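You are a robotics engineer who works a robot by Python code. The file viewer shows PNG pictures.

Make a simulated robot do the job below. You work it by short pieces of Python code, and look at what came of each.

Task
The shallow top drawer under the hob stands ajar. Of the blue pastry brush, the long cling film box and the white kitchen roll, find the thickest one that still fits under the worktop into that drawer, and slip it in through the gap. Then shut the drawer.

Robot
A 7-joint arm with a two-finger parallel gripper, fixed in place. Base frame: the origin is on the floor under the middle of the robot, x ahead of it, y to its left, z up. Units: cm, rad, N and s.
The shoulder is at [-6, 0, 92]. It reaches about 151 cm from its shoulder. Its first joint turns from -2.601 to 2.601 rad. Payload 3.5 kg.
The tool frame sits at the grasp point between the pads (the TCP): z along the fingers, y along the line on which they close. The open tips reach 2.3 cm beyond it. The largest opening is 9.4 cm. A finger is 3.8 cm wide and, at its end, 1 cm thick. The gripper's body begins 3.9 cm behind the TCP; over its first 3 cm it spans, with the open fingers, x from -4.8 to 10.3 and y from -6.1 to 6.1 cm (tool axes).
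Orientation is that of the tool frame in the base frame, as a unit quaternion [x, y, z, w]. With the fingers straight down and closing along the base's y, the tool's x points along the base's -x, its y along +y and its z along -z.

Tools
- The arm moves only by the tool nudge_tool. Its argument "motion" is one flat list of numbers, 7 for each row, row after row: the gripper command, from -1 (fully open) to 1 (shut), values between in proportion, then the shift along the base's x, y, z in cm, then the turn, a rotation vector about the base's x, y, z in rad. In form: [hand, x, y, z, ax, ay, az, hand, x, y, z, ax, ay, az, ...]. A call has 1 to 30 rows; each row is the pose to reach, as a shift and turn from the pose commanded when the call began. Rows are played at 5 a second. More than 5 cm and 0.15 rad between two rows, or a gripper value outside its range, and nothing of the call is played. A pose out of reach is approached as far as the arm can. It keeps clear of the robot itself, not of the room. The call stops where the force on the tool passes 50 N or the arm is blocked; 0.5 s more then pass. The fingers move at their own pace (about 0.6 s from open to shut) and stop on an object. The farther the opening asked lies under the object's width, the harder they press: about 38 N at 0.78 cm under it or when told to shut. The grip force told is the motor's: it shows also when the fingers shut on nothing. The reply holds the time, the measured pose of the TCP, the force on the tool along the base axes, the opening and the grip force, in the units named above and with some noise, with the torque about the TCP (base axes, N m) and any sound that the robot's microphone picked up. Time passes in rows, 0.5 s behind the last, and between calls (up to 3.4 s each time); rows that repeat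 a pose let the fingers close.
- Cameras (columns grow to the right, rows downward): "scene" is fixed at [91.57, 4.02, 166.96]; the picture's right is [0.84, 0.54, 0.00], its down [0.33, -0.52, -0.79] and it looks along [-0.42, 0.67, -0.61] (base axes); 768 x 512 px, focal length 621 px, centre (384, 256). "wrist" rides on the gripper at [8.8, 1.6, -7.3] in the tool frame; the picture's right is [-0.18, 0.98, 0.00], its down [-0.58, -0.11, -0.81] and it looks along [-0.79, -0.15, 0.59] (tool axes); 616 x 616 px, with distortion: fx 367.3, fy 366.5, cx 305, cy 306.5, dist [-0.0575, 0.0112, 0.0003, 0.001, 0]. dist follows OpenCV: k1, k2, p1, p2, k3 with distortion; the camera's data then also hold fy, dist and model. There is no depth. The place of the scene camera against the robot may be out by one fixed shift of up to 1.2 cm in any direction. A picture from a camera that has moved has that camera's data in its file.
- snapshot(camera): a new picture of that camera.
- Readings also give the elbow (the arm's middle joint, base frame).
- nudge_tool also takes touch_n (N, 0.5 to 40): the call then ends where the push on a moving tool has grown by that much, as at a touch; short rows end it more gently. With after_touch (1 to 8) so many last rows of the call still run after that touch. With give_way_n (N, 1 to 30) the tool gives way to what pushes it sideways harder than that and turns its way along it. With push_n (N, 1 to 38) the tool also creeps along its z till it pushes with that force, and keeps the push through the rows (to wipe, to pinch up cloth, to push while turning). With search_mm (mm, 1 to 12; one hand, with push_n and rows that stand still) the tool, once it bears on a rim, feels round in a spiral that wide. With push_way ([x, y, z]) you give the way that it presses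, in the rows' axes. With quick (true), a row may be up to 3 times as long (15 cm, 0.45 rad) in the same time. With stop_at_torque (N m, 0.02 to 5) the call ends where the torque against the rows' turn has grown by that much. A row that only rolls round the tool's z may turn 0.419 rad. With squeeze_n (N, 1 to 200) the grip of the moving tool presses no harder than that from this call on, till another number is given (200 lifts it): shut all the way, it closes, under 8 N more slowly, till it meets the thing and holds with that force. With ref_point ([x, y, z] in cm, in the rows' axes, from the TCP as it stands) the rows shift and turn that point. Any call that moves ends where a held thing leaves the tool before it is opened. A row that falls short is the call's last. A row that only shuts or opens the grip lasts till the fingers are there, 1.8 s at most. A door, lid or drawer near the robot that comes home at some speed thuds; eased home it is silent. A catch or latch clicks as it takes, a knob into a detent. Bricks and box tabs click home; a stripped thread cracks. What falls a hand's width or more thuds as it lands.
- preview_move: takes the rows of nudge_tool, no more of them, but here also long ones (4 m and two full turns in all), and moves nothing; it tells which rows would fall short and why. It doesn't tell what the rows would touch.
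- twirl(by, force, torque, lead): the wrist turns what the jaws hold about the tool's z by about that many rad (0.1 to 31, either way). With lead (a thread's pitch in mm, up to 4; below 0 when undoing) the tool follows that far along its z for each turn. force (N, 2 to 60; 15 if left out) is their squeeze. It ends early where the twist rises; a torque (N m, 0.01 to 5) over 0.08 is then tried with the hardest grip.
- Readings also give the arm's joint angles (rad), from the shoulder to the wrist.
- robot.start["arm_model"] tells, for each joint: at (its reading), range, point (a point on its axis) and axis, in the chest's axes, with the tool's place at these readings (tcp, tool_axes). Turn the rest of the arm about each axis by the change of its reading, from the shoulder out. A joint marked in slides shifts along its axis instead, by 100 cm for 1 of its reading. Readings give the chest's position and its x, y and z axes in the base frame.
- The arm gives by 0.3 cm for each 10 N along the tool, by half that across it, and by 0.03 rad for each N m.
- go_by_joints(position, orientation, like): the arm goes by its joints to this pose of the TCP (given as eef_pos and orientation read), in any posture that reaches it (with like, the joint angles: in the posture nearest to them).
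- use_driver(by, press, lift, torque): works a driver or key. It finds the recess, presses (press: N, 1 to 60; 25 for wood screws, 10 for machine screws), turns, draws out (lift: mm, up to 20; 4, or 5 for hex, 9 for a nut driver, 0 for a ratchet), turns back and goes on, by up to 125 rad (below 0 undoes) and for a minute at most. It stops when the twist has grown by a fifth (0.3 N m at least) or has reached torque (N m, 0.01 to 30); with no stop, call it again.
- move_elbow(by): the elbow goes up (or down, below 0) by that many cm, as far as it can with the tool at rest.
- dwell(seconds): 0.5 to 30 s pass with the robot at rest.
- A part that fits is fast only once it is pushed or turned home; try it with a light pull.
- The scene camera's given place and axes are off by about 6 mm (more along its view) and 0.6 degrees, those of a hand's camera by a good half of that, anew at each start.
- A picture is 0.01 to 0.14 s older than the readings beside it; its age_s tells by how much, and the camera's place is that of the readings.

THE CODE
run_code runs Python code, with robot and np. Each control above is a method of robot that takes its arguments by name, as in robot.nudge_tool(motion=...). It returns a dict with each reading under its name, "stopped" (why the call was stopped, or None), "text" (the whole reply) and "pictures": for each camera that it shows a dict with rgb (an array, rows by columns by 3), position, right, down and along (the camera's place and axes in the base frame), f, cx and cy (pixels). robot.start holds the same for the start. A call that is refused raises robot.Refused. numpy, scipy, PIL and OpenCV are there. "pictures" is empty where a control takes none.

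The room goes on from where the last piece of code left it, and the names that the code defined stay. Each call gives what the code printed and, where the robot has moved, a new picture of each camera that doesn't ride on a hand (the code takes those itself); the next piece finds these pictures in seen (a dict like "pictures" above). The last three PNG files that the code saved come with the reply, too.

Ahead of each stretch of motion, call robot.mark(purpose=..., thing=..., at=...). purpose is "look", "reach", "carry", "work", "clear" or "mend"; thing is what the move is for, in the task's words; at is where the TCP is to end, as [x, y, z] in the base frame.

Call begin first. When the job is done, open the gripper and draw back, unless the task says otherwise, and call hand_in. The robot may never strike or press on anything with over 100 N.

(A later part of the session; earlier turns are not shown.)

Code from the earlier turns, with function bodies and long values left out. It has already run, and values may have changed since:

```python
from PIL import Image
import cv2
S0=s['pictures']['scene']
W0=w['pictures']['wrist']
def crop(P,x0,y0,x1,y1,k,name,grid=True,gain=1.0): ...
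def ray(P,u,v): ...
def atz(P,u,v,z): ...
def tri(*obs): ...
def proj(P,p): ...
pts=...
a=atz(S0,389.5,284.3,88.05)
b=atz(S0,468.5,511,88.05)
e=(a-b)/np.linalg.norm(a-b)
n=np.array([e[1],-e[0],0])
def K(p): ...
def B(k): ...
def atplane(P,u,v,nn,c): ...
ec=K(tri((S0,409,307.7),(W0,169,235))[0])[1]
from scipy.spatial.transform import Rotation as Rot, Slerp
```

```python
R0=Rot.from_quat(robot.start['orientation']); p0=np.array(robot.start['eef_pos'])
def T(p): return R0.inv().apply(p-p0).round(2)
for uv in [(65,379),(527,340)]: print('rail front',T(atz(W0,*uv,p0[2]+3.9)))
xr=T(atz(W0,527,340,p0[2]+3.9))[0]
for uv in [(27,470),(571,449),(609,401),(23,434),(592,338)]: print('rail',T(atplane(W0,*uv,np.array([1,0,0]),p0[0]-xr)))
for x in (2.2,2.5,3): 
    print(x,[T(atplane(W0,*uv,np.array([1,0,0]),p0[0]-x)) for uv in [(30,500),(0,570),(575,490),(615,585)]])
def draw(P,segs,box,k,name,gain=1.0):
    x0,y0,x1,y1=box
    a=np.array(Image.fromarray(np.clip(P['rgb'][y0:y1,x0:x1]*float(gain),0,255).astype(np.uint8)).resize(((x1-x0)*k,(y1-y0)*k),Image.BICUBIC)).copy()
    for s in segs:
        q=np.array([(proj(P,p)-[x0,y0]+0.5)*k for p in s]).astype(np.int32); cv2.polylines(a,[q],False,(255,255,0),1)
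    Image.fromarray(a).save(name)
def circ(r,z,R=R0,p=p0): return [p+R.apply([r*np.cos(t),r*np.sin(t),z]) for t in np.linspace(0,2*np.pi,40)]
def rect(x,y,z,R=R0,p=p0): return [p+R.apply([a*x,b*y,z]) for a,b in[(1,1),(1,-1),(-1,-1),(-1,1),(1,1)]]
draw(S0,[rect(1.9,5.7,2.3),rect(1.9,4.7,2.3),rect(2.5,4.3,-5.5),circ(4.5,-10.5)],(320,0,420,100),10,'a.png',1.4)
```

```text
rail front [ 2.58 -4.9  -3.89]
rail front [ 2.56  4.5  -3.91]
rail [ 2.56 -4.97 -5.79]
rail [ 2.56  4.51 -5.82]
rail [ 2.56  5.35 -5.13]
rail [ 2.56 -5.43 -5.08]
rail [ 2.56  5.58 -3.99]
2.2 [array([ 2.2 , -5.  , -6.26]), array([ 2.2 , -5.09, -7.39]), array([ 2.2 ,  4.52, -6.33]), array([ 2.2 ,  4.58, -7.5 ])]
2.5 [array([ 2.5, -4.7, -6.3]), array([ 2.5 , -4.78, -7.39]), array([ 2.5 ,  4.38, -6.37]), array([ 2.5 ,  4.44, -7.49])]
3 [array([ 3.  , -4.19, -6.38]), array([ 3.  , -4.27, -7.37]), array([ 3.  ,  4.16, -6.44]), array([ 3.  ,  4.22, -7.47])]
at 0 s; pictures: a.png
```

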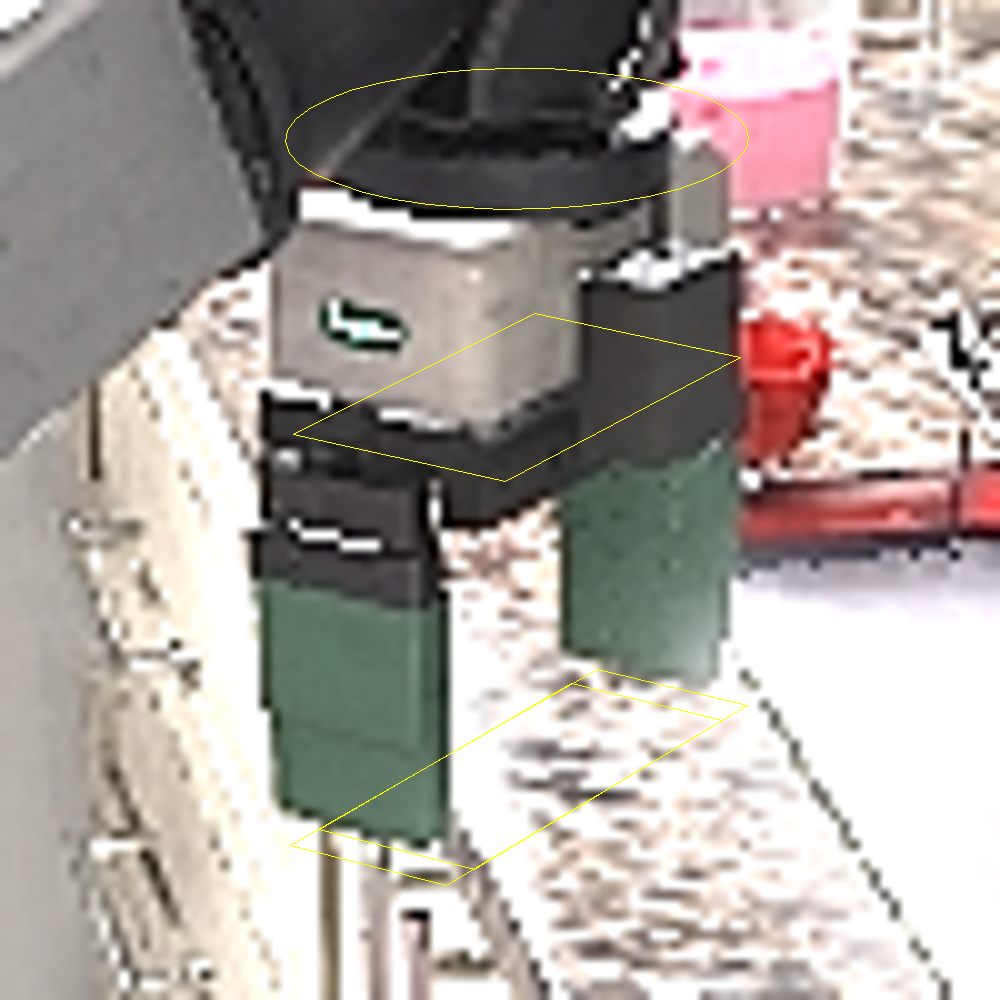

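```python
cmd={'p':p0.copy(),'R':R0,'g':-1.0}
Rdown=Rot.from_quat([0,1,0,0])
def ori(yaw,tx=0,ty=0):
    # yaw (deg) about base z from the standard down pose, then tilts about tool x / y
    return Rot.from_euler('z',yaw,degrees=True)*Rdown*Rot.from_euler('x',tx,degrees=True)*Rot.from_euler('y',ty,degrees=True)
def gw(w): return float(np.clip(1-2*w/9.4,-1,1))
def plan(wps,v=3.5,wv=0.12,smooth=0.0):
    # wps: (pos,Rot,grip); returns absolute rows along an eased, corner-rounded path
    P=[cmd['p']]+[np.array(w[0],float) for w in wps]; Rs=[cmd['R']]+[w[1] for w in wps]; G=[cmd['g']]+[w[2] for w in wps]
    L=[max(np.linalg.norm(P[i+1]-P[i])/v,(Rs[i+1]*Rs[i].inv()).magnitude()/wv,1e-3) for i in range(len(wps))]
    s=np.r_[0,np.cumsum(L)]; tot=s[-1]; ramp=min(2.0,tot); N=int(np.ceil(tot+ramp))
    t=np.linspace(0,N,400); vel=np.minimum(1,np.minimum(t,N-t)/ramp+1e-6); c=np.cumsum(vel); c=(c-c[0])/(c[-1]-c[0])*tot
    u=np.interp(np.arange(1,N+1),t,c); sl=Slerp(s,Rot.concatenate(Rs)); P=np.array(P); out=[]
    for x in u:
        h=min(smooth,x,tot-x); xs=np.clip(x+np.linspace(-h,h,9),0,tot)
        out.append((np.array([np.interp(xs,s,P[:,i]).mean() for i in range(3)]),sl(xs).mean(),float(np.interp(x,s,G))))
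    return out
def rows(pl):
    m=[]
    for p,R,g in pl: m+=[g,*(p-cmd['p']),*(R*cmd['R'].inv()).as_rotvec()]
    return [float(x) for x in m]
def show(r):
    print({k:r[k] for k in r if k not in('pictures','text','chest position','chest axes')},'K',K(r['eef_pos']))
def go(pl,**kw):
    global last
    r=robot.nudge_tool(motion=rows(pl),**kw); last=r
    if r['stopped']: cmd.update(p=np.array(r['eef_pos']),R=Rot.from_quat(r['orientation']),g=pl[-1][2]); print(r['text'])
    else: cmd.update(p=pl[-1][0],R=pl[-1][1],g=pl[-1][2])
    show(r); return r
def wsnap(name='w.png',gain=1.0):
    P=robot.snapshot(camera='wrist')['pictures']['wrist']; crop(P,0,0,616,616,2,name,gain=gain); return P
Rl=ori(-22,0,-30); print(Rl.apply([0,0,1]),Rl.apply([-0.79,-0.15,0.59]))
pl=plan([([31,104,122],Rl,-1)]); print(len(pl))
pv=robot.preview_move(motion=rows(pl)); print(pv['text'])
```

```text
[ 0.46359193 -0.1873033  -0.8660254 ] [ 0.85167042 -0.5058774  -0.11595499]
8
every row is in reach
at 0 s; pictures: scene
```

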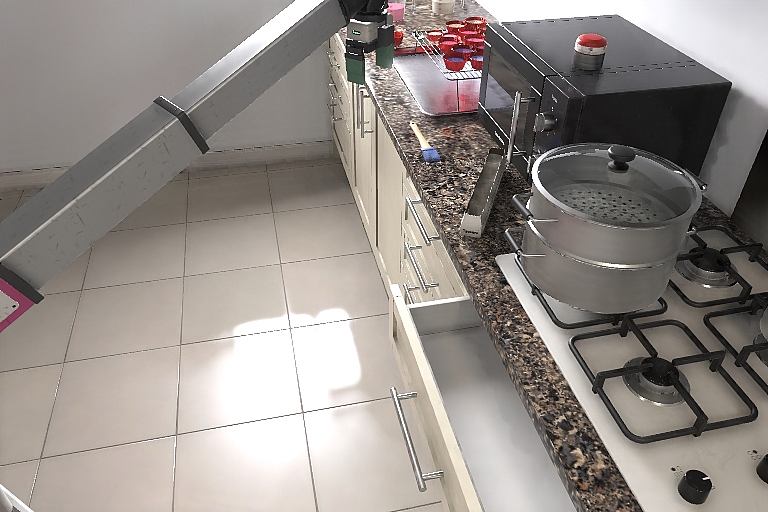

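```python
robot.mark(purpose='look',thing='white kitchen roll',at=[31,104,122])
r=go(pl); W1=wsnap()
```

```text
{'stopped': None, 't': 2.8, 'eef_pos': [31.11, 104.02, 122.01], 'orientation': [0.182, 0.949, -0.048, 0.253], 'wrist_force': [0.1, 0.3, -0.4], 'ft_torque': [0.01, 0.01, -0.03], 'grip_width': 9.41, 'grip_force': 0.0, 'joint angles': [-1.304, 1.958, 0.328, 0.328, -0.564, -1.958, 1.468], 'elbow': [21.01, 98.2, 133.59], "joints allow a turn about the tool's z of": [1.396, -1.222]} K [ 95.49  51.66 122.01]
at 3 s; pictures: scene, w.png
```

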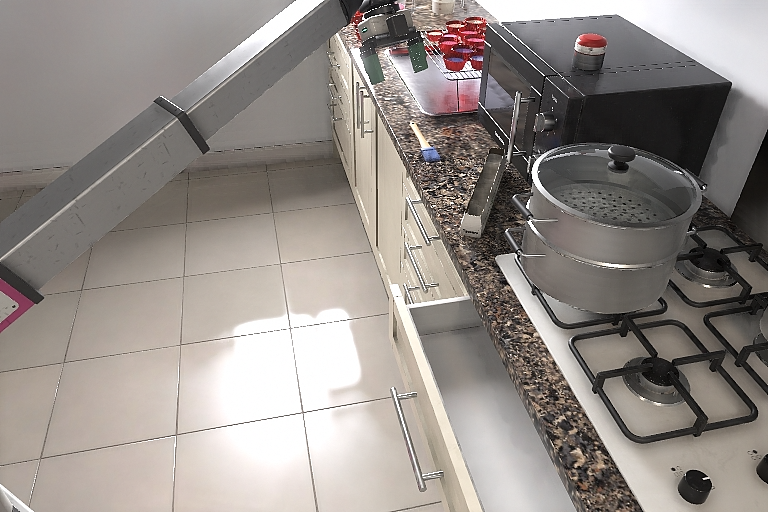

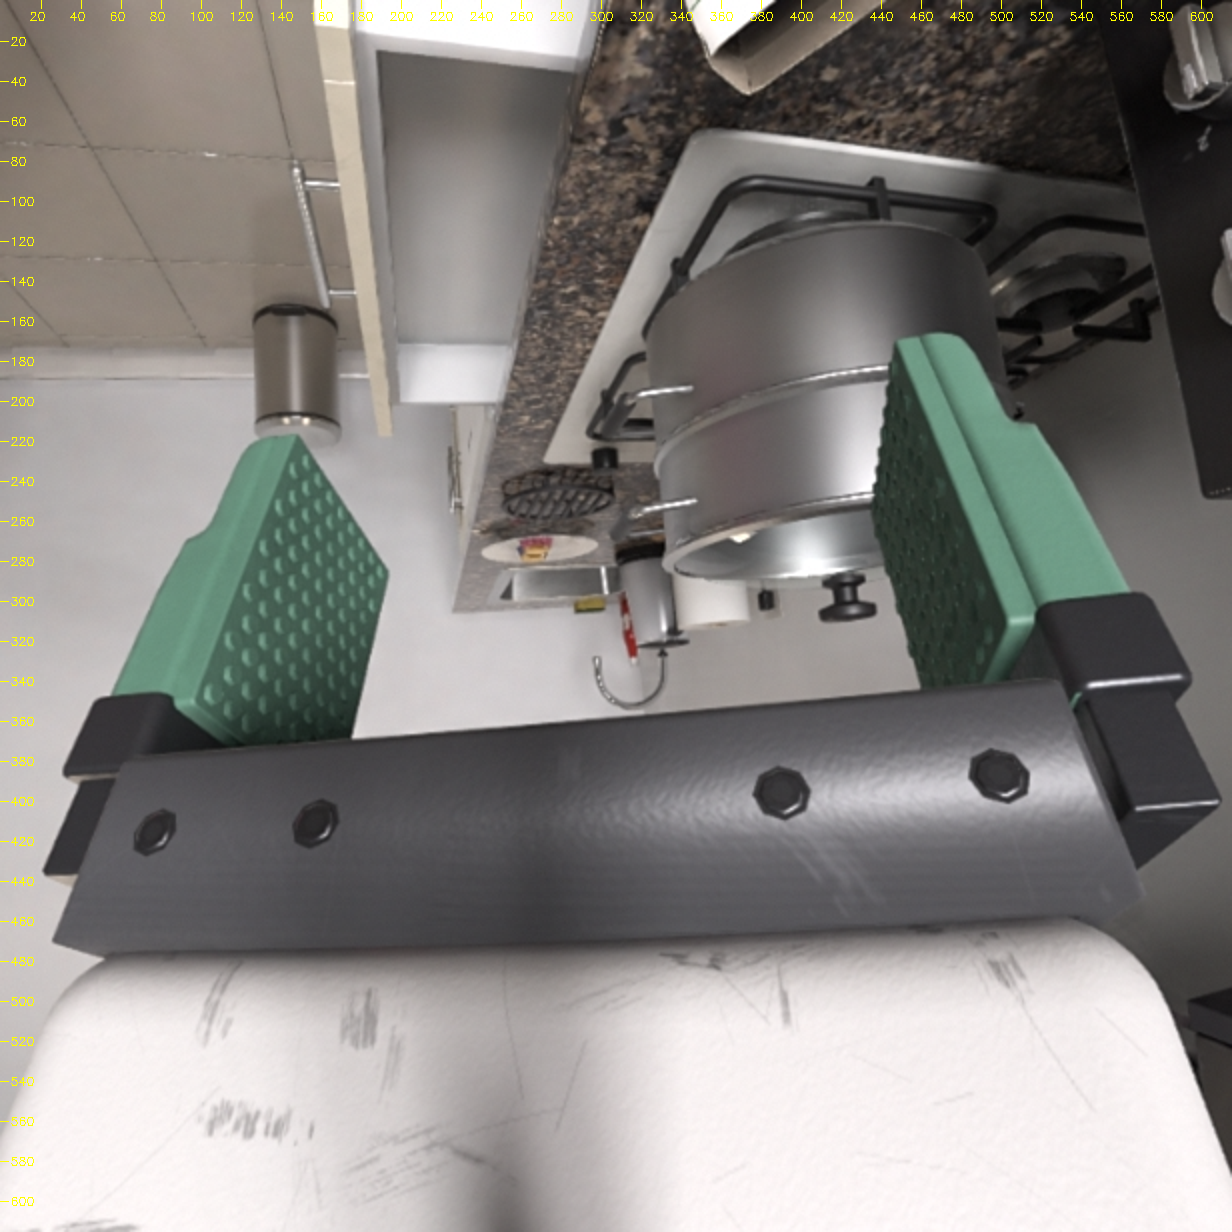

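```python
print(K(W1['position']))
for uv in [(338,311),(374,310),(356,314)]:
    print(uv,[K(atplane(W1,*uv,e,c)) for c in(-37,-50,-65)])
print('kettle base',K(atz(W1,320,270,91.5)),'hob far corner',K(atz(W1,271,231,91.8)),'near',K(atz(W1,347,65,91.8)))
crop(W1,290,250,400,340,10,'a.png')
crop(W1,130,0,330,230,5,'b.png')
crop(W1,320,0,616,180,4,'c.png',gain=1.4)
```

```text
[ 92.56  62.5  124.13]
(338, 311) [array([128.2 , -37.  , 113.84]), array([132.85, -50.  , 112.49]), array([138.23, -65.  , 110.94])]
(374, 310) [array([139.45, -37.  , 114.27]), array([145.58, -50.  , 112.98]), array([152.65, -65.  , 111.49])]
(356, 314) [array([133.63, -37.  , 115.07]), array([138.99, -50.  , 113.89]), array([145.18, -65.  , 112.53])]
kettle base [138.07 -81.39  91.5 ] hob far corner [109.54 -30.82  91.8 ] near [109.45  27.46  91.8 ]
at 3 s; pictures: a.png, b.png, c.png
```

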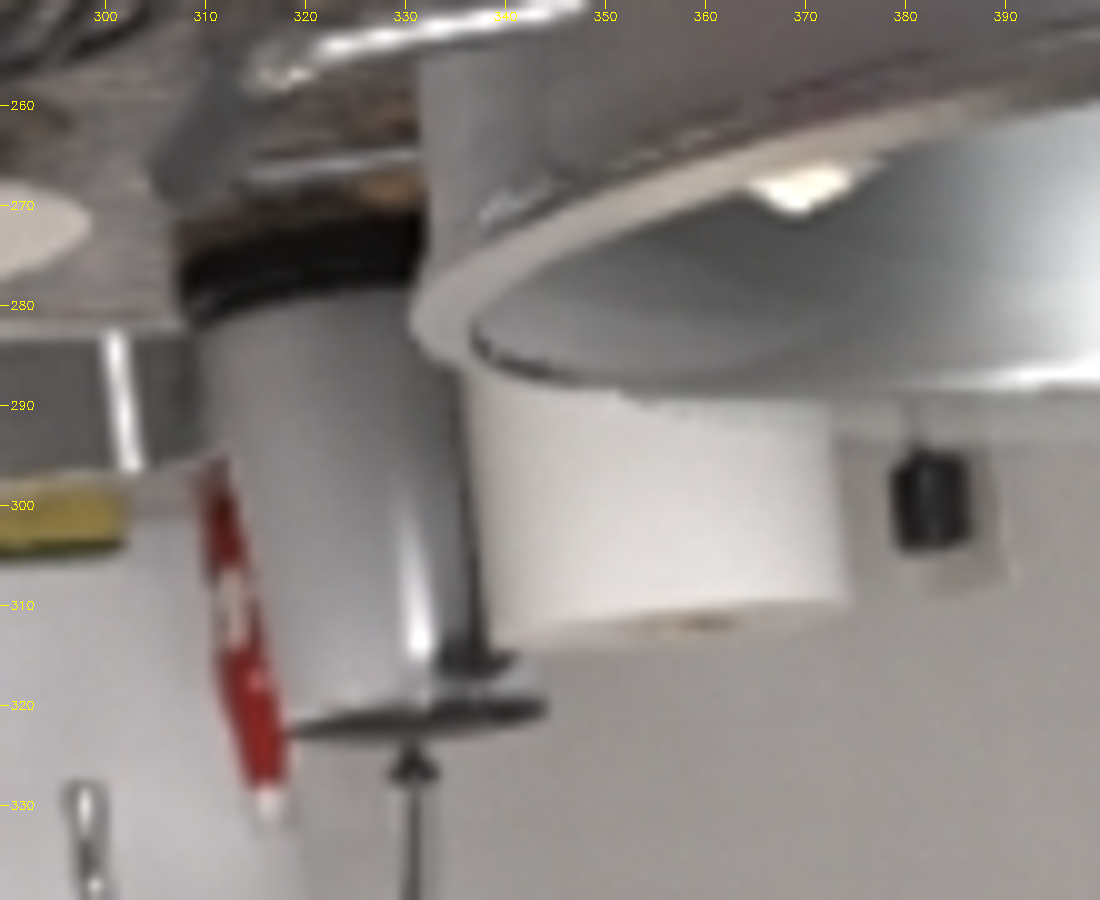

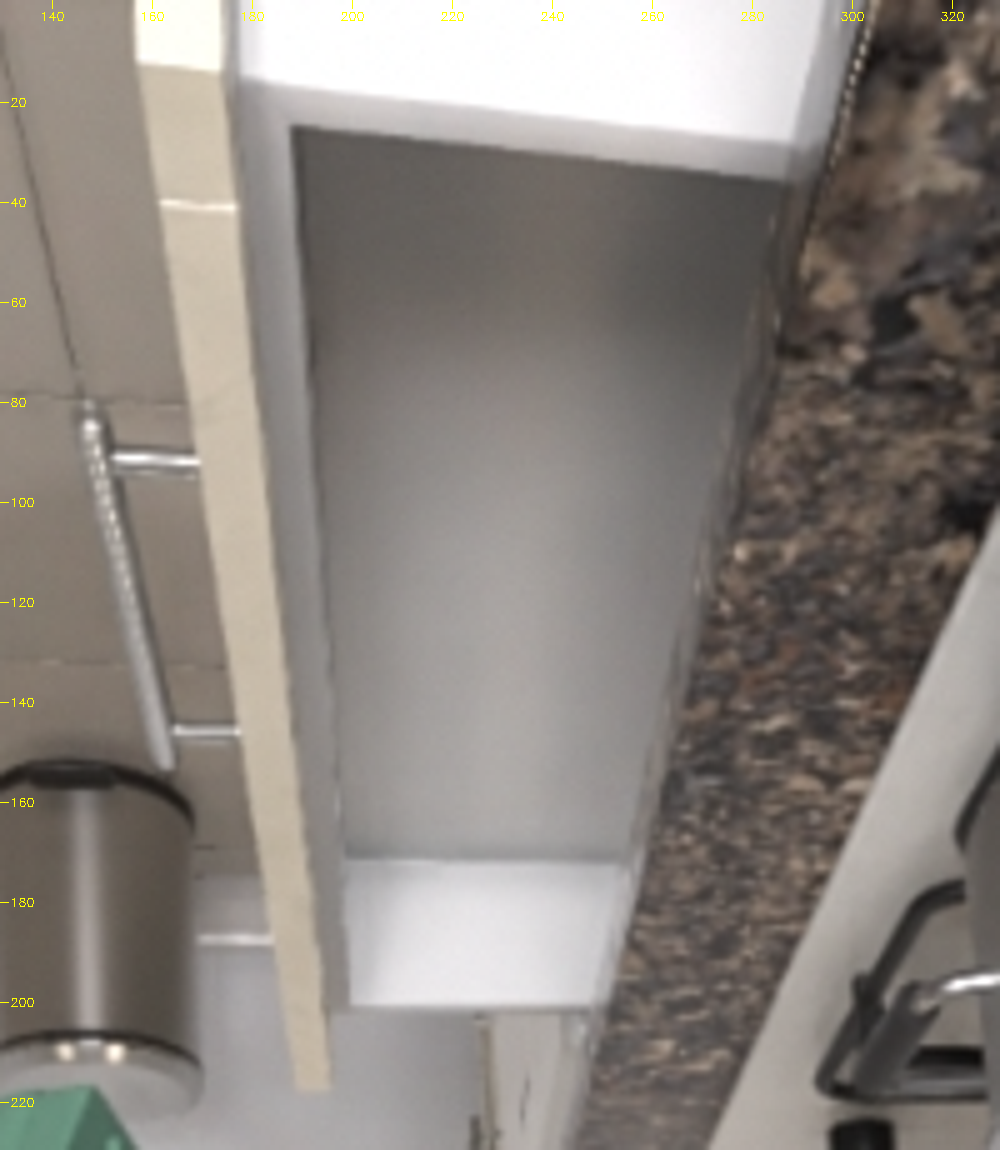

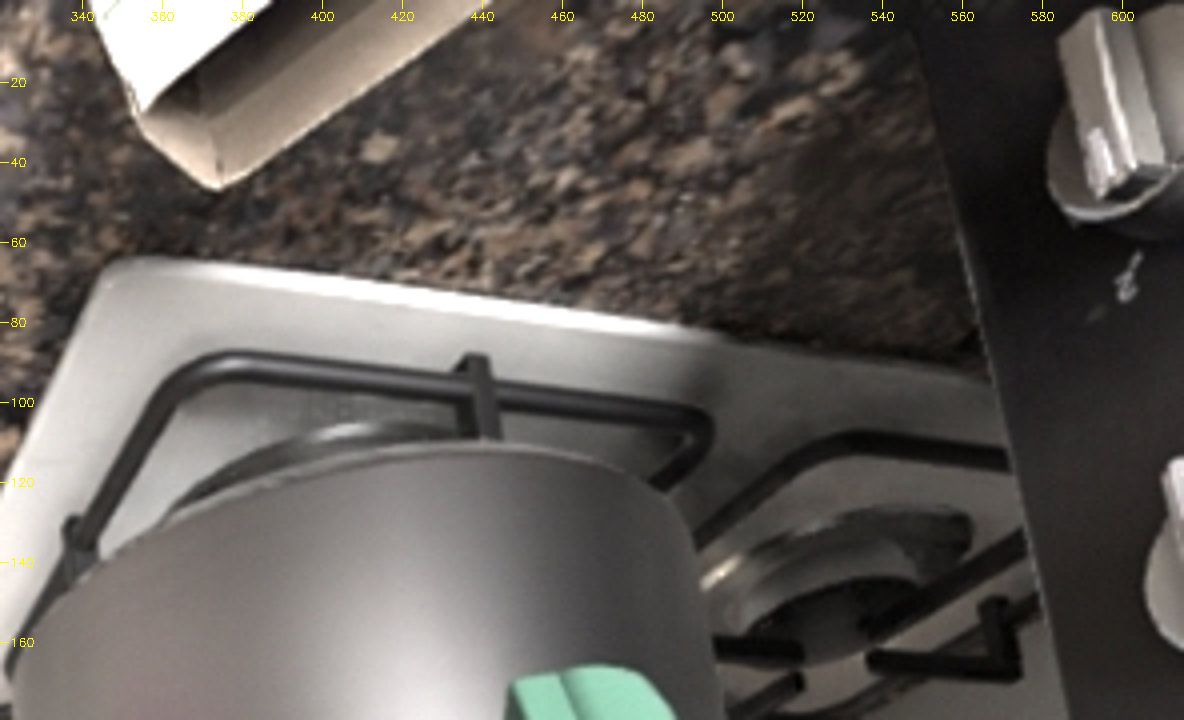

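```python
S1=seen['scene']
for k,obs in {'inner corner':[(S0,409,307.7),(W1,187.7,24.6)],'front outer':[(S0,389.5,284.3),(W1,157,11.8)],'front inner':[(S0,397.3,283.5),(W1,174,13.5)],
 'box TL':[(S0,464.5,213.5),(W1,355,29)],'box TR':[(S0,480.5,215.5),(W1,374,47)],'post1':[(S0,394.5,396.5),(W1,149.3,91)],'post2':[(S0,418.7,477.5),(W1,161.5,146)],'pot handle':[(S0,513,197),(W1,316,256)]}.items():
    p,er=tri(*obs); print(k,K(p),er)
print('far inner',K(atz(W1,199.5,200.5,85.1)),'far floor',K(atz(W1,225,171.5,77.1)),'far front',K(atz(W1,189,217.5,88.05)),K(atz(W1,195.5,217.5,88.05)))
for uv in [(304,4),(297,30),(248,215)]: print('wt top',K(atz(W1,*uv,91.4)))
for uv in [(294,0),(287,28),(251,200)]: print('wt low',K(atz(W1,*uv,88.5)))
for yaw in (104.7,-75.3):
    wps=[([47.3,113.5,112],ori(yaw),gw(7.5)),([47.3,113.5,95],ori(yaw),gw(7.5))]
    pl=plan(wps,wv=0.14,smooth=1.5); print(len(pl)); print(yaw,robot.preview_move(motion=rows(pl))['text'])
crop(S1,345,0,445,100,10,'a.png',gain=1.3)
```

```text
inner corner [91.54 23.89 85.15] [0.11, 0.11]
front outer [88.6  28.06 88.16] [0.11, 0.11]
front inner [90.22 28.03 88.1 ] [0.18, 0.18]
box TL [106.08  36.8   96.55] [0.09, 0.09]
box TR [108.77  35.19  96.63] [0.07, 0.07]
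post1 [84.73  6.63 81.02] [0.16, 0.16]
post2 [84.71 -9.5  80.95] [0.07, 0.07]
pot handle [106.54  17.61 112.16] [0.17, 0.17]
far inner [ 91.5  -26.65  85.1 ] far floor [ 98.19 -26.88  77.1 ] far front [ 88.63 -30.39  88.05] [ 90.24 -30.43  88.05]
wt top [102.72  33.88  91.4 ]
wt top [102.71  30.9   91.4 ]
wt top [102.48 -20.42  91.4 ]
wt low [102.48  31.63  88.5 ]
wt low [102.44  28.19  88.5 ]
wt low [103.2  -18.48  88.5 ]
23
104.7 every row is in reach
15
-75.3 every row is in reach
at 3 s; pictures: scene, a.png
```

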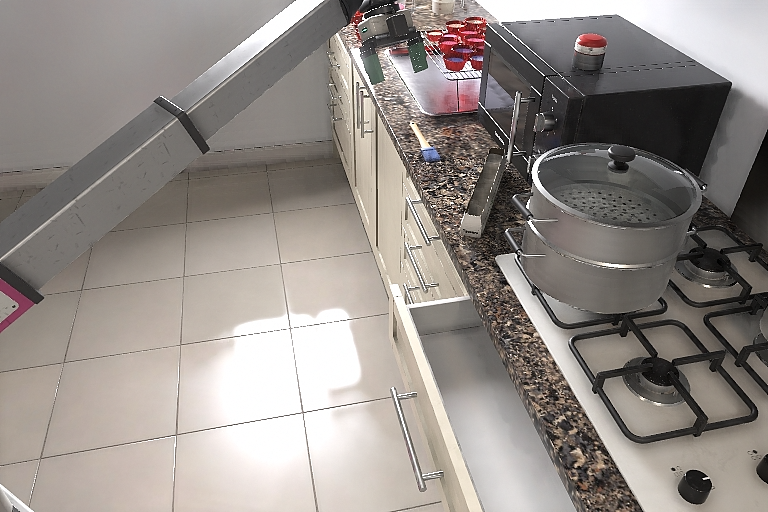

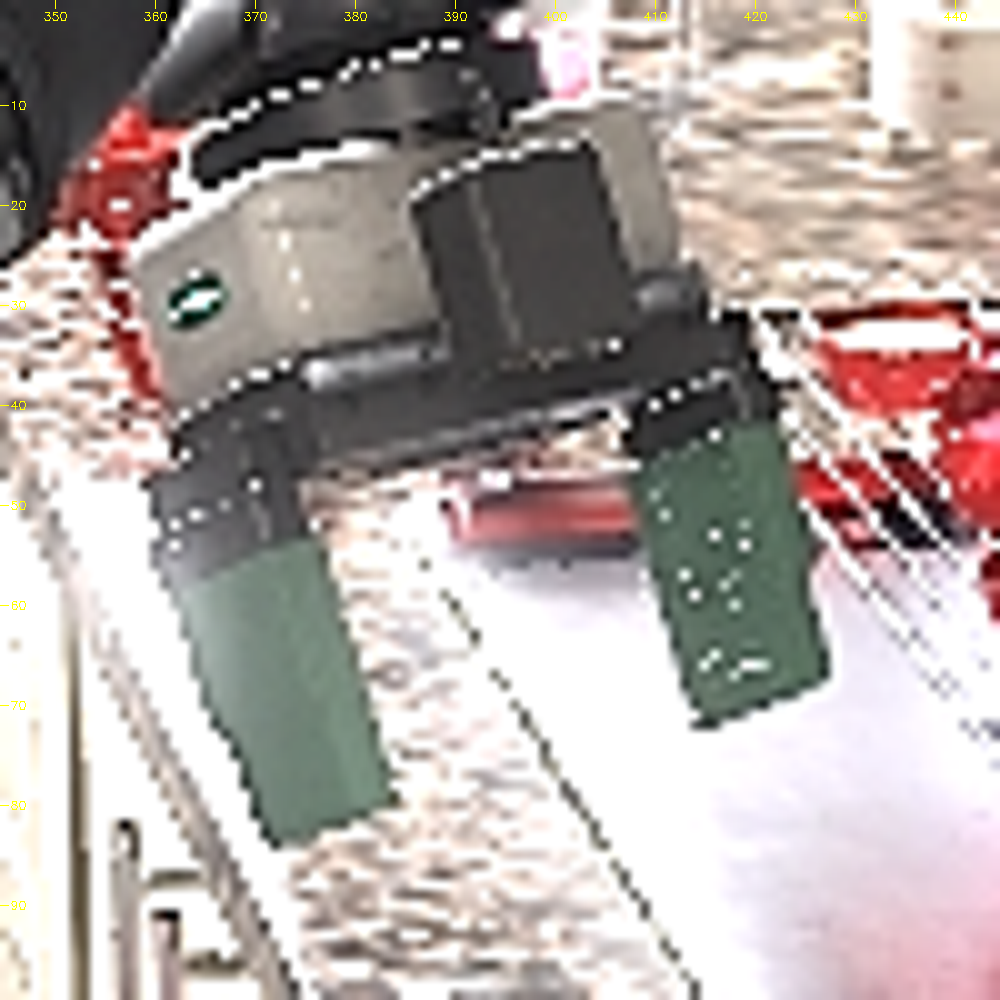

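```python
Rg=ori(104.7)
chain=[(np.array([48.07,110.6,106]),Rg,gw(7.5)),(np.array([47.2,113.95,95]),Rg,gw(7.5)),(B([106,40,100]),Rg,0),(B([96.8,25,100]),ori(135),0),(B([96.8,0,97]),ori(135),0),(B([96.8,0,80.5]),ori(135),0)]
pv=robot.preview_move(motion=rows(chain))['text']; print(pv)
pl=plan([([48.07,110.6,106],Rg,gw(7.5))],wv=0.14); pv2=robot.preview_move(motion=rows(pl))['text']; print(len(pl),pv2)
if 'every row' in pv and 'every row' in pv2:
    robot.mark(purpose='reach',thing='long cling film box',at=[47.2,113.95,95])
    r2=go(pl); W2=wsnap()
```

```text
every row is in reach
19 every row is in reach
{'stopped': None, 't': 7.3, 'eef_pos': [48.3, 110.63, 106.05], 'orientation': [0.792, -0.61, -0.002, 0.001], 'wrist_force': [0.1, -0.1, 0.4], 'ft_torque': [-0.02, 0.0, -0.01], 'grip_width': 7.72, 'grip_force': 0.0, 'joint angles': [-1.114, 1.822, 0.365, 0.365, 0.005, -1.82, -0.712], 'elbow': [43.97, 101.77, 121.34], "joints allow a turn about the tool's z of": [3.665, -2.269]} K [112.33  44.2  106.05]
at 7 s; pictures: scene, w.png
```

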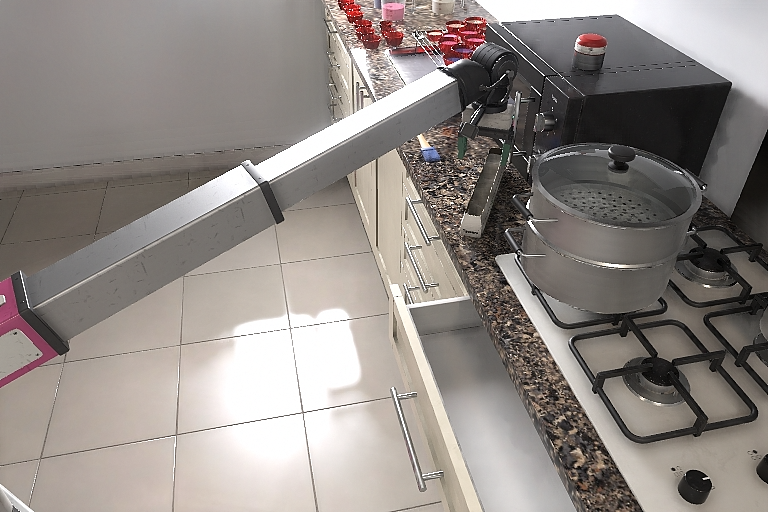

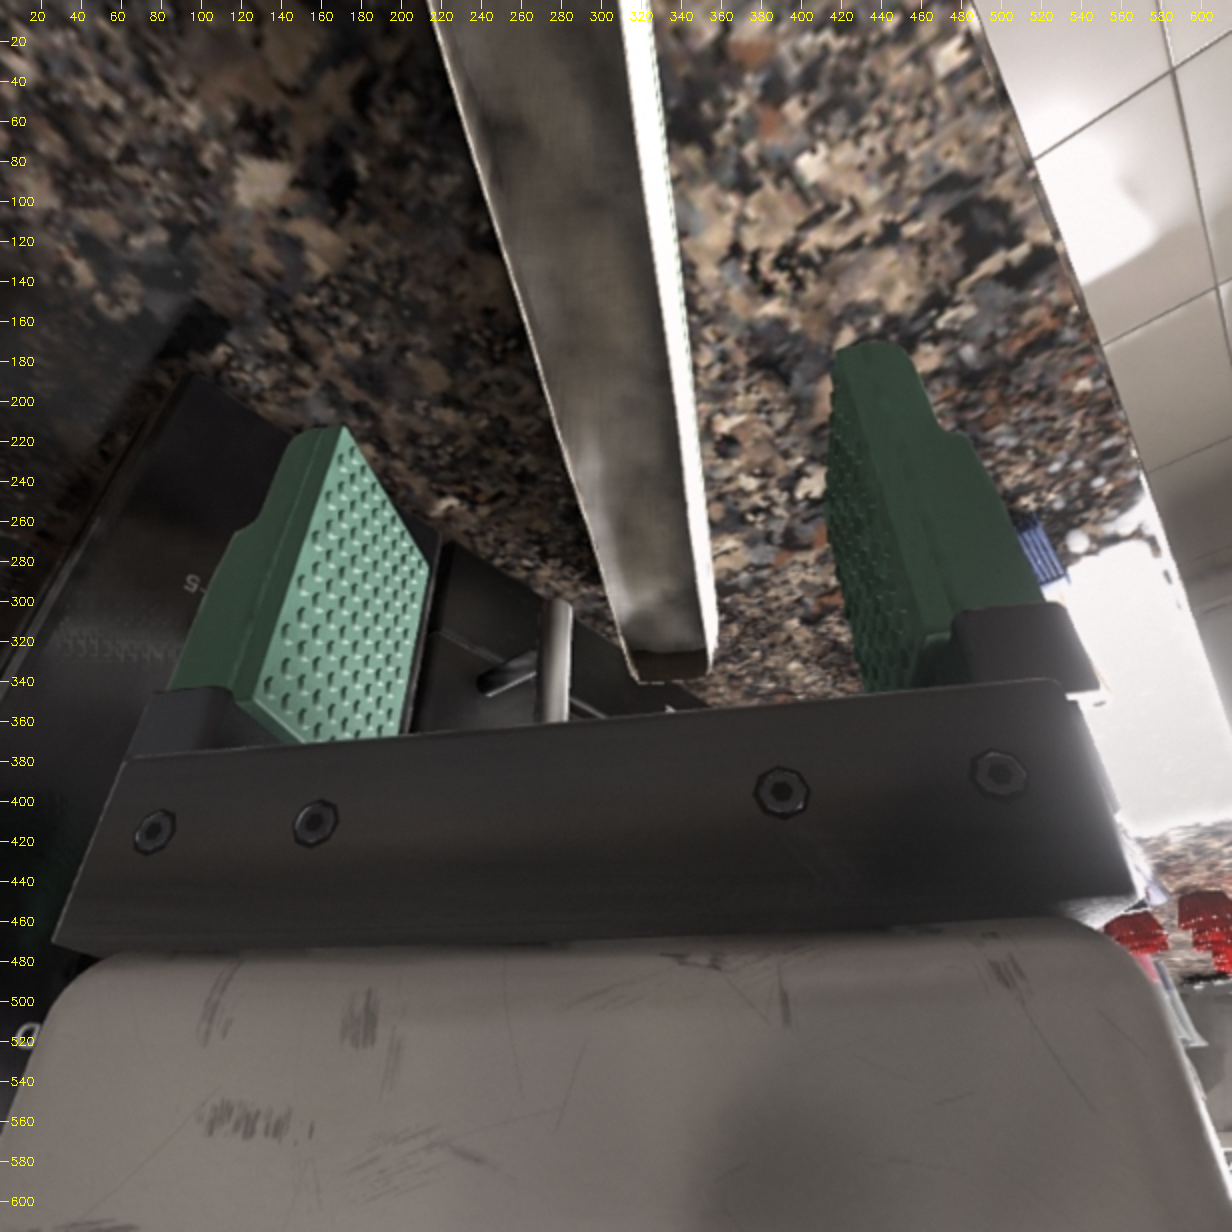

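```python
S2=seen['scene']
def projN(P,X):
    q=X-P['position']; d=q@P['along']; x,y=q@P['right']/d,q@P['down']/d
    if 'dist' in P:
        k1,k2,p1,p2,k3=P['dist'];r2=x*x+y*y;s=1+k1*r2+k2*r2*r2
        x,y=x*s+2*p1*x*y+p2*(r2+2*x*x),y*s+p1*(r2+2*y*y)+2*p2*x*y
    return np.stack([P['cx']+P['f']*x,P['cy']+P.get('fy',P['f'])*y],-1)
res=0.1
gn,ge=np.meshgrid(np.arange(98,135,res),np.arange(25,75,res))
def rectify(P,z):
    X=gn[...,None]*n+ge[...,None]*e+np.array([0,0,z]); uv=projN(P,X).astype(np.float32)
    return cv2.remap(P['rgb'],uv[...,0],uv[...,1],cv2.INTER_CUBIC),uv
ims={k:rectify(P,91.5) for k,P in dict(S0=S0,W0=W0,W1=W1,W2=W2).items()}
Image.fromarray(np.hstack([v[0][::-1] for v in ims.values()])).save('a.png')
crop(W2,220,250,400,370,7,'b.png',gain=1.5)
crop(S2,430,30,570,180,8,'c.png',gain=1.6)
```

```text
at 7 s; pictures: a.png, b.png, c.png
```

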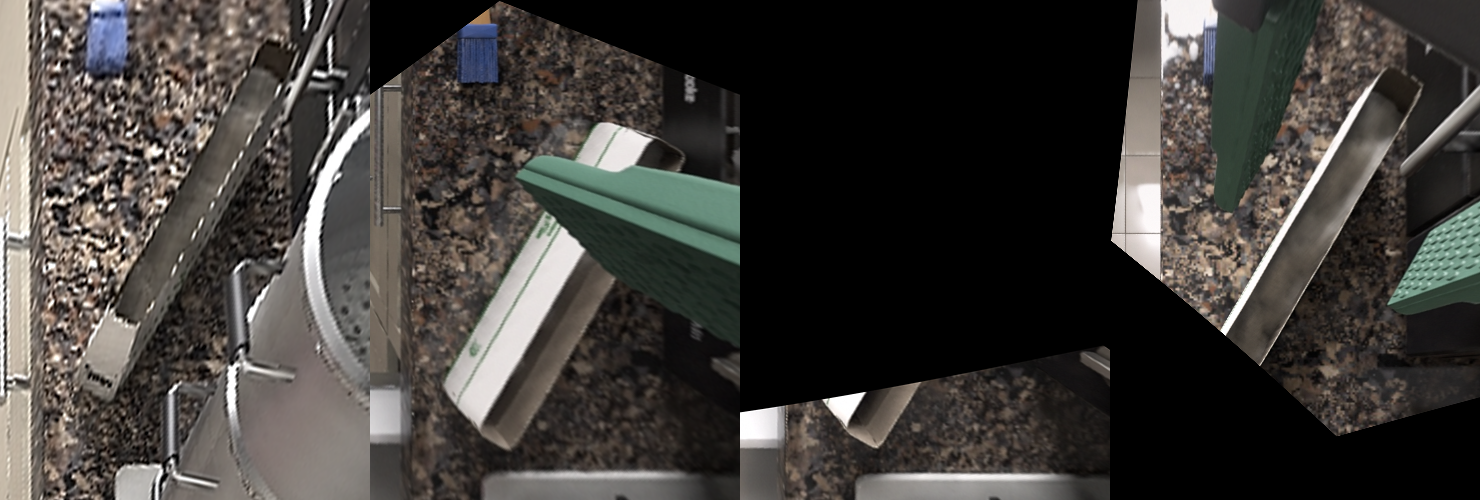

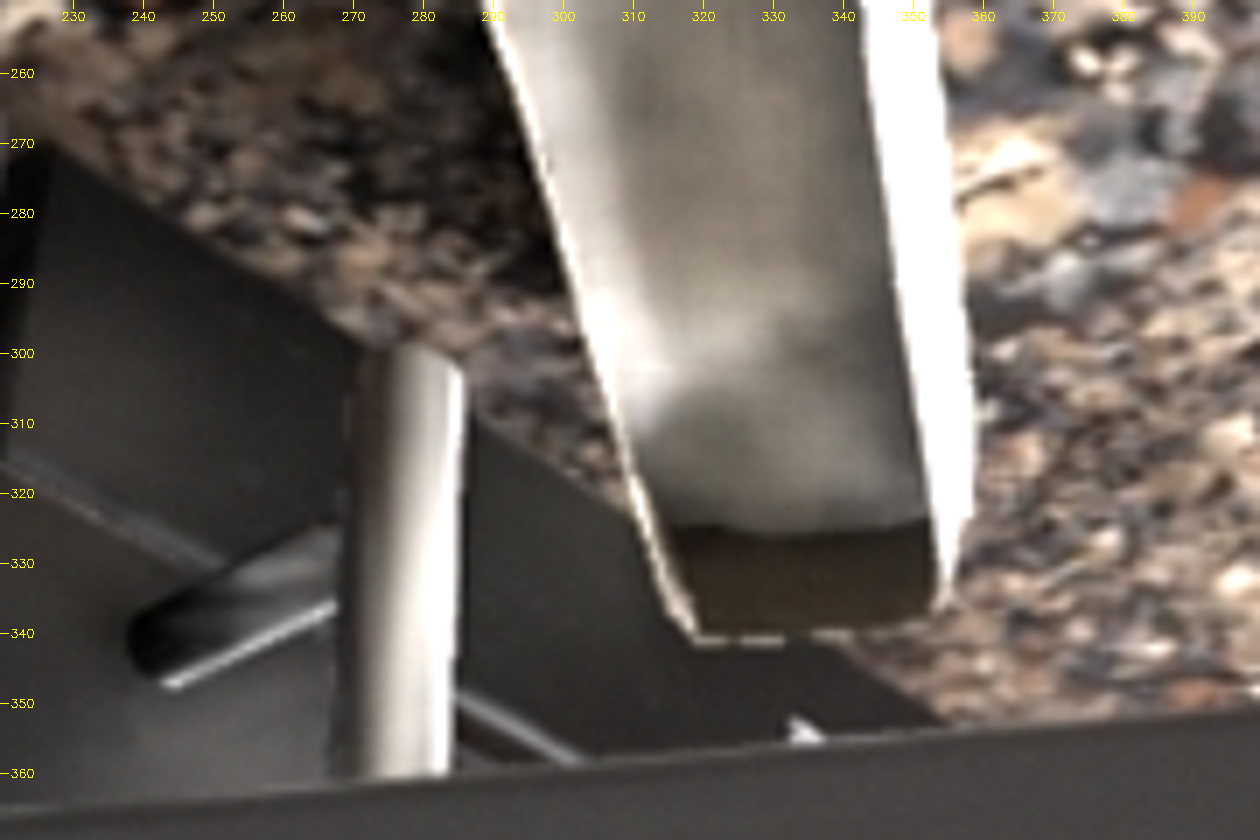

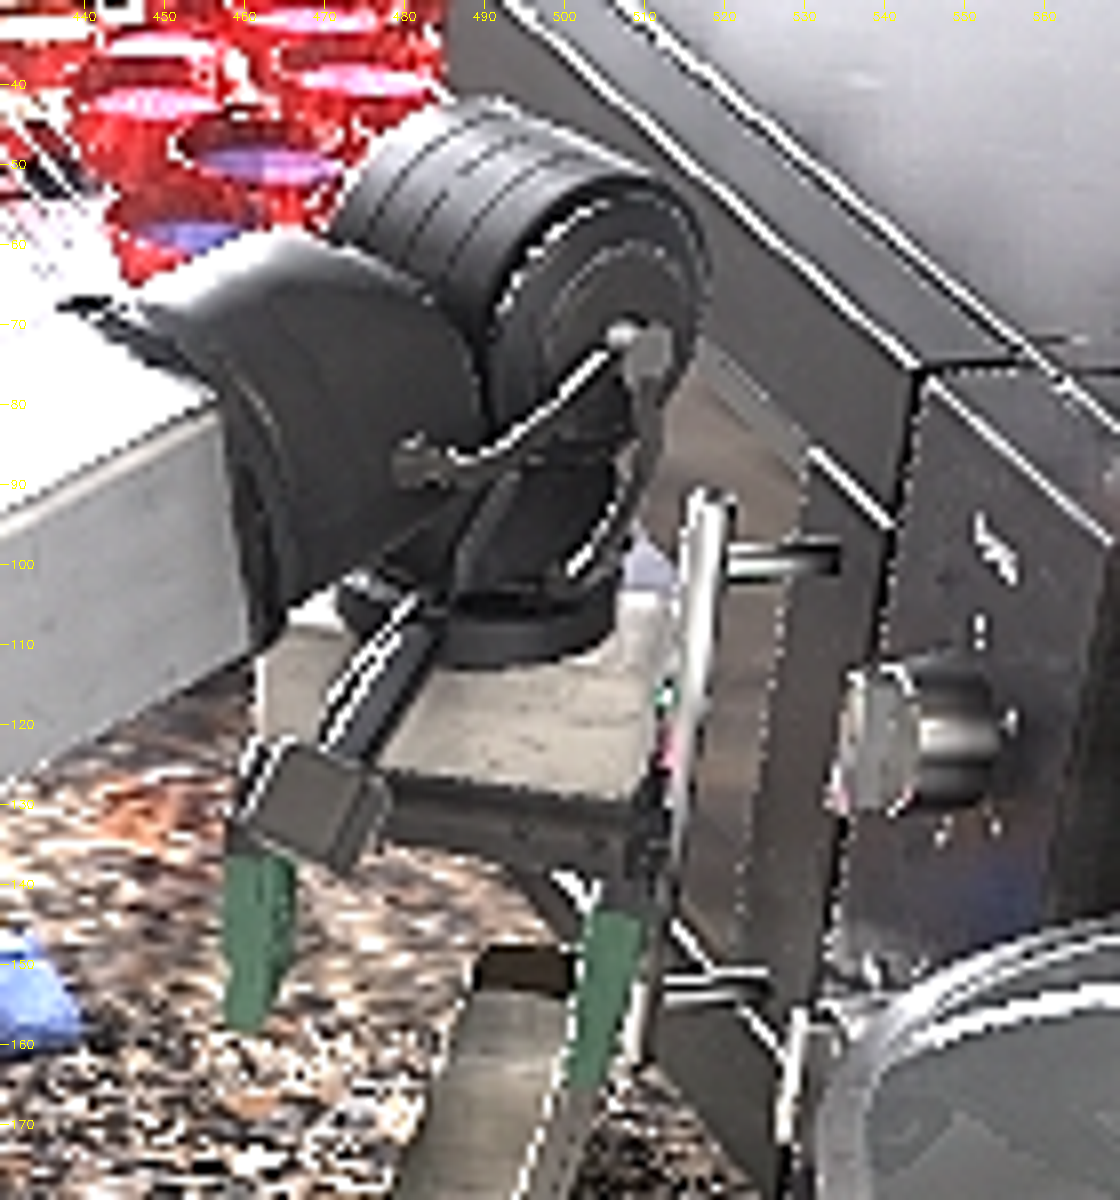

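```python
from scipy.optimize import least_squares
cams=dict(S0=S0,W0=W0,W1=W1,W2=W2)
def prep(im):
    g=cv2.cvtColor(im,cv2.COLOR_RGB2GRAY).astype(np.float32); return cv2.GaussianBlur(g,(0,0),1.3)-cv2.GaussianBlur(g,(0,0),6)
G={k:prep(v[0]) for k,v in ims.items()}
def onplane(kn,ke):
    al=(kn-114.6)*0.504+(ke-48.6)*0.864; la=(kn-114.6)*0.864-(ke-48.6)*0.504
    return 104.3<kn<124 and ke>30 and (la<-4.8 or la>8) and not(kn<113 and ke>64)
M=[]
for a_,b_ in [('W0','W2'),('W0','S0'),('W2','S0'),('W0','W1'),('W2','W1')]:
    c=0;ds=[];h=16;s=18
    for i in range(40,460,14):
        for j in range(40,330,14):
            if not onplane(gn[i,j],ge[i,j]): continue
            if ims[a_][0][i-h:i+h+1,j-h:j+h+1].sum(2).min()==0 and a_!='S0' and (ims[a_][0][i-h:i+h+1,j-h:j+h+1].sum(2)==0).mean()>0.02: continue
            pa=ims[a_][0][i-h:i+h+1,j-h:j+h+1].astype(int)
            if ((pa[...,1]-pa[...,0])>12).mean()>0.01: continue
            R_=cv2.matchTemplate(G[b_][i-h-s:i+h+s+1,j-h-s:j+h+s+1],G[a_][i-h:i+h+1,j-h:j+h+1],cv2.TM_CCOEFF_NORMED)
            _,mx,_,(x,y)=cv2.minMaxLoc(R_)
            if mx>0.72 and 0<x<2*s and 0<y<2*s:
                dx=x-s+0.5*(R_[y,x-1]-R_[y,x+1])/(R_[y,x-1]-2*mx+R_[y,x+1]); dy=y-s+0.5*(R_[y-1,x]-R_[y+1,x])/(R_[y-1,x]-2*mx+R_[y+1,x])
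                X=B([gn[i,j],ge[i,j],91.5]); M.append(([(a_,proj(cams[a_],X)),(b_,proj(cams[b_],X+B([dx*res,dy*res,0])))],True)); ds.append((dx,dy))
    print(a_,b_,len(ds),np.median(ds,0) if ds else '',np.std(ds,0) if ds else '')
man=[[('S0',(409,307.7)),('W1',(187.7,24.6)),('W0',(169,235))],[('S0',(389.5,284.3)),('W1',(157,11.8)),('W0',(153.5,222))],[('S0',(397.3,283.5)),('W1',(174,13.5)),('W0',(165.5,227.5))],
[('S0',(394.5,396.5)),('W1',(149.3,91))],[('S0',(418.7,477.5)),('W1',(161.5,146))],[('S0',(464.5,213.5)),('W1',(355,29)),('W0',(293,280.5))],[('S0',(480.5,215.5)),('W1',(374,47)),('W0',(303,295))]]
def adj(P,x):
    A=np.array([P['right'],P['down'],P['along']]).T; A2=A@Rot.from_rotvec(x[3:6]).as_matrix()
    Q=dict(P); Q.update(position=P['position']+A@x[:3],right=A2[:,0],down=A2[:,1],along=A2[:,2]); return Q
def pose(r): return np.array(r['eef_pos']),Rot.from_quat(r['orientation'])
p2,R2=pose(r2); p1,R1=pose(r)
known=[(p2+R2.apply([1.5,3.86+0.5,2.3]),(459.7,158.2)),(p2+R2.apply([1.5,-3.86-0.5,2.3]),(502.8,165.3)),(p0+R0.apply([0,-5.7,2.3]),(354.3,82.2)),(p0+R0.apply([0,4.7,2.3]),(382.5,66.2)),(p1+R1.apply([0,4.7,2.3]),(419.5,70.5))]
def f(x):
    C={k:adj(P,x[:6] if k[0]=='S' else x[6:12]) for k,P in cams.items()}; o=[]
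    for obs,_ in M:
        q=[atz(C[k],*uv,x[12]) for k,uv in obs]; o+=list((q[0]-q[1])[:2]/0.25)
    for obs in man:
        Rr=[ray(C[k],*uv) for k,uv in obs];A=sum(np.eye(3)-np.outer(d,d) for _,d in Rr);b=sum((np.eye(3)-np.outer(d,d))@o_ for o_,d in Rr);X=np.linalg.solve(A,b)
        for k,uv in obs: o+=list((proj(C[k],X)-uv)/0.8)
    for X,uv in known: o+=list((proj(C['S0'],X)-uv)/1.0)
    o+=list(x[:3]/0.9)+list(x[3:6]/0.008)+list(x[6:9]/0.25)+list(x[9:12]/0.005)
    return np.array(o)
sol=least_squares(f,np.r_[np.zeros(12),91.5],loss='soft_l1',x_scale=np.r_[[1]*3,[.01]*3,[1]*3,[.01]*3,1]); xs=sol.x
print(xs.round(4),sol.cost,np.sqrt(np.diag(np.linalg.inv(sol.jac.T@sol.jac))).round(3)); print(f(xs)[-22:-12].round(1))
C={k:adj(P,xs[:6] if k[0]=='S' else xs[6:12]) for k,P in cams.items()}
for obs in man:
    p,er=tri(*[(C[k],*uv) for k,uv in obs]); print(K(p),er)
for uv in [(65,379),(527,340)]: print('rail front',T(atz(C['W0'],*uv,p0[2]+3.9)))
for uv in [(148,216.5),(194,286),(448,170)]: print('tips',T(atz(C['W0'],*uv,p0[2]-2.3)))
```

```text
W0 W2 78 [ 7.190966 -5.022745] [3.2684505 1.7419835]
W0 S0 96 [1.297261  4.1876974] [0.40600225 1.2024869 ]
W2 S0 36 [-6.3150954  8.659545 ] [1.039871 1.923581]
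W0 W1 27 [ 4.12029  -1.859811] [1.7809424  0.36682984]
W2 W1 6 [-2.7362258  1.5376648] [5.9857364 3.7750623]
[ 2.00600e-01  1.01730e+00  1.05800e-01  3.60000e-03  2.50000e-03
 -4.10000e-03  1.32000e-01  1.34200e-01 -2.67900e-01 -1.70000e-03
  5.40000e-03 -4.30000e-03  9.11133e+01] 46.9919365313142 [0.305 0.289 0.514 0.002 0.002 0.002 0.097 0.104 0.041 0.001 0.002 0.001
 0.13 ]
[ 1.1  0.6  0.2  0.2  0.1  0.9 -0.1  0.9 -0.1  1.1]
[91.79 23.35 84.79] [0.08, 0.01, 0.09]
[88.82 27.55 87.75] [0.11, 0.06, 0.1]
[90.49 27.51 87.71] [0.01, 0.04, 0.03]
[85.02  5.95 80.83] [0.02, 0.02]
[ 85.04 -10.21  80.91] [0.0, 0.0]
[106.51  36.48  96.07] [0.07, 0.13, 0.06]
[109.22  34.87  96.2 ] [0.05, 0.02, 0.04]
rail front [ 2.12 -5.25 -3.89]
rail front [ 2.18  4.94 -3.91]
tips [ 1.76 -4.99  2.31]
tips [-2.07 -4.98  2.31]
tips [1.82 4.89 2.29]
at 7 s; pictures: none, as the robot has not moved
```

```python
def T2(p): return R2.inv().apply(p-p2)
def mk(x):
    C={k:adj(P,x[:6] if k[0]=='S' else x[6:12]) for k,P in cams.items()}
    for i,k in enumerate(['W0','W1','W2']): C[k]=adj(C[k],x[13+6*i:19+6*i])
    return C
def f(x):
    C=mk(x); o=[]
    for obs,_ in M[::2]:
        q=[atz(C[k],*uv,x[12]) for k,uv in obs]; o+=list((q[0]-q[1])[:2]/0.12)
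    for obs in man:
        Rr=[ray(C[k],*uv) for k,uv in obs];A=sum(np.eye(3)-np.outer(d,d) for _,d in Rr);b=sum((np.eye(3)-np.outer(d,d))@o_ for o_,d in Rr);X=np.linalg.solve(A,b)
        for k,uv in obs: o+=list((proj(C[k],X)-uv)/0.8)
    for X,uv in known: o+=list((proj(C['S0'],X)-uv)/1.0)
    Wm=adj(W0,x[6:12]); t=[R0.inv().apply(atz(Wm,*uv,p0[2]-2.3)-p0) for uv in [(148,216.5),(194,286),(448,170)]]
    o+=[(t[0][1]+4.77)/.06,(t[1][1]+4.77)/.06,(t[2][1]-4.77)/.06,(t[0][0]+t[1][0])/.1,(t[0][0]-t[2][0])/.05]
    o+=list(x[:3]/0.9)+list(x[3:6]/0.008)+list(x[6:9]/0.25)+list(x[9:12]/0.005)
    o+=list(x[13:]/np.tile([.1,.1,.1,.002,.002,.002],3))
    return np.array(o)
sol=least_squares(f,np.r_[xs[:13],np.zeros(18)],loss='soft_l1',x_scale=np.r_[[1]*3,[.01]*3,[1]*3,[.01]*3,1,np.tile([1,1,1,.01,.01,.01],3)],max_nfev=30); xs2=sol.x
np.set_printoptions(suppress=True); print(xs2.round(4),sol.cost); C=mk(xs2); zt=xs2[12]
for obs in man:
    p,er=tri(*[(C[k],*uv) for k,uv in obs]); print(K(p),er)
ax=R2.apply([-1,0,0])
for nm,obs in {'farR':[('S0',(504,148.5)),('W2',(318,341))],'farL':[('S0',(489,148.5)),('W2',(353,338)),('W0',(545,206.5))],'mwhandle':[('S0',(508.5,162)),('W2',(278,302))],'knob':[('S0',(538,122)),('W0',(435,325))],'nearL':man[5],'nearR':man[6]}.items():
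    p,er=tri(*[(C[k],*uv) for k,uv in obs]); print(nm,K(p),er,T2(p).round(2))
for uv in [(214,0),(257,150),(290,250)]: print('rimR',T2(atz(C['W2'],*uv,zt+5)).round(2))
for uv in [(309,0),(329,150),(343,250)]: print('rimL',T2(atz(C['W2'],*uv,zt+5)).round(2))
for uv in [(326,0),(343,150),(353,250)]: print('sideL',[T2(atz(C['W2'],*uv,zt+h)).round(2) for h in(0.3,2.5)])
for uv in [(292,252),(329,239),(440,203),(530,173.5)]: print('botL',T2(atz(C['W0'],*uv,zt+0.2)).round(2))
for uv in [(292,264.5),(329,252),(530,188)]: print('lineL',T2(atz(C['W0'],*uv,zt+2.5)).round(2))
for uv in [(460,234),(480,237),(492,205),(504,170)]: print('botS',T2(atz(C['S0'],*uv,zt+0.1)).round(2))
for uv in [(484,0),(540,145),(571,232)]: print('wt edge W2',K(atz(C['W2'],*uv,zt-0.1)))
for uv in [(304,4),(297,30),(248,215)]: print('wt top W1',K(atz(C['W1'],*uv,zt-0.1)))
```

```text
[-0.04    0.6542  0.1714  0.0002  0.0044 -0.0026  0.1519  0.0013  0.0314
  0.0011  0.004  -0.0019 90.9586  0.0097  0.0476  0.0436 -0.0008  0.0009
 -0.0005 -0.0209 -0.0527 -0.0668  0.0017 -0.0008 -0.0001 -0.014  -0.0173
 -0.0222 -0.0002  0.0002 -0.    ] 49.106285515883236
[91.81 23.51 84.58] [0.06, 0.03, 0.07]
[88.86 27.71 87.56] [0.07, 0.03, 0.06]
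[90.53 27.67 87.52] [0.03, 0.02, 0.02]
[85.02  6.22 80.5 ] [0.04, 0.04]
[85.03 -9.91 80.48] [0.0, 0.0]
[106.49  36.53  95.91] [0.03, 0.1, 0.07]
[109.2   34.92  96.02] [0.1, 0.06, 0.05]
farR [123.98  60.05  96.36] [0.05, 0.05] [-19.54  -2.15   9.72]
farL [121.27  61.96  95.98] [0.34, 0.23, 0.11] [-19.83   1.15  10.11]
mwhandle [122.32  53.13  96.72] [0.07, 0.07] [-12.72  -4.19   9.34]
knob [122.48  46.9  106.11] [3.88, 3.88] [-7.43 -7.41 -0.08]
nearL [106.49  36.53  95.91] [0.03, 0.1, 0.07] [ 9.58  1.16 10.13]
nearR [109.2   34.92  96.02] [0.1, 0.06, 0.05] [ 9.62 -1.99 10.  ]
rimR [ 5.55 -2.26 10.07]
rimR [-0.82 -2.38 10.08]
rimR [-8.16 -2.25 10.1 ]
rimL [ 4.86  1.3  10.09]
rimL [-1.51  1.23 10.1 ]
rimL [-8.81  1.2  10.11]
sideL [array([ 3.66,  1.95, 14.79]), array([ 4.17,  1.95, 12.59])]
sideL [array([-4.44,  1.94, 14.81]), array([-3.13,  1.93, 12.61])]
sideL [array([-13.71,   1.85,  14.83]), array([-11.47,   1.85,  12.62])]
botL [ 9.58  1.72 14.88]
botL [ 4.09  1.82 14.89]
botL [-10.15   1.7   14.92]
botL [-20.09   1.74  14.94]
lineL [ 9.54  1.68 12.58]
lineL [ 4.2   1.78 12.59]
lineL [-19.3    1.81  12.64]
botS [10.16  1.58 14.98]
botS [ 9.92 -2.56 14.96]
botS [-2.79 -2.84 14.99]
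botS [-18.95  -2.94  15.02]
wt edge W2 [102.79  47.16  90.86]
wt edge W2 [102.7   57.33  90.86]
wt edge W2 [102.65  67.43  90.86]
wt top W1 [103.01  33.69  90.86]
wt top W1 [103.01  30.66  90.86]
wt top W1 [102.94 -21.05  90.86]
at 7 s; pictures: none, as the robot has not moved
```

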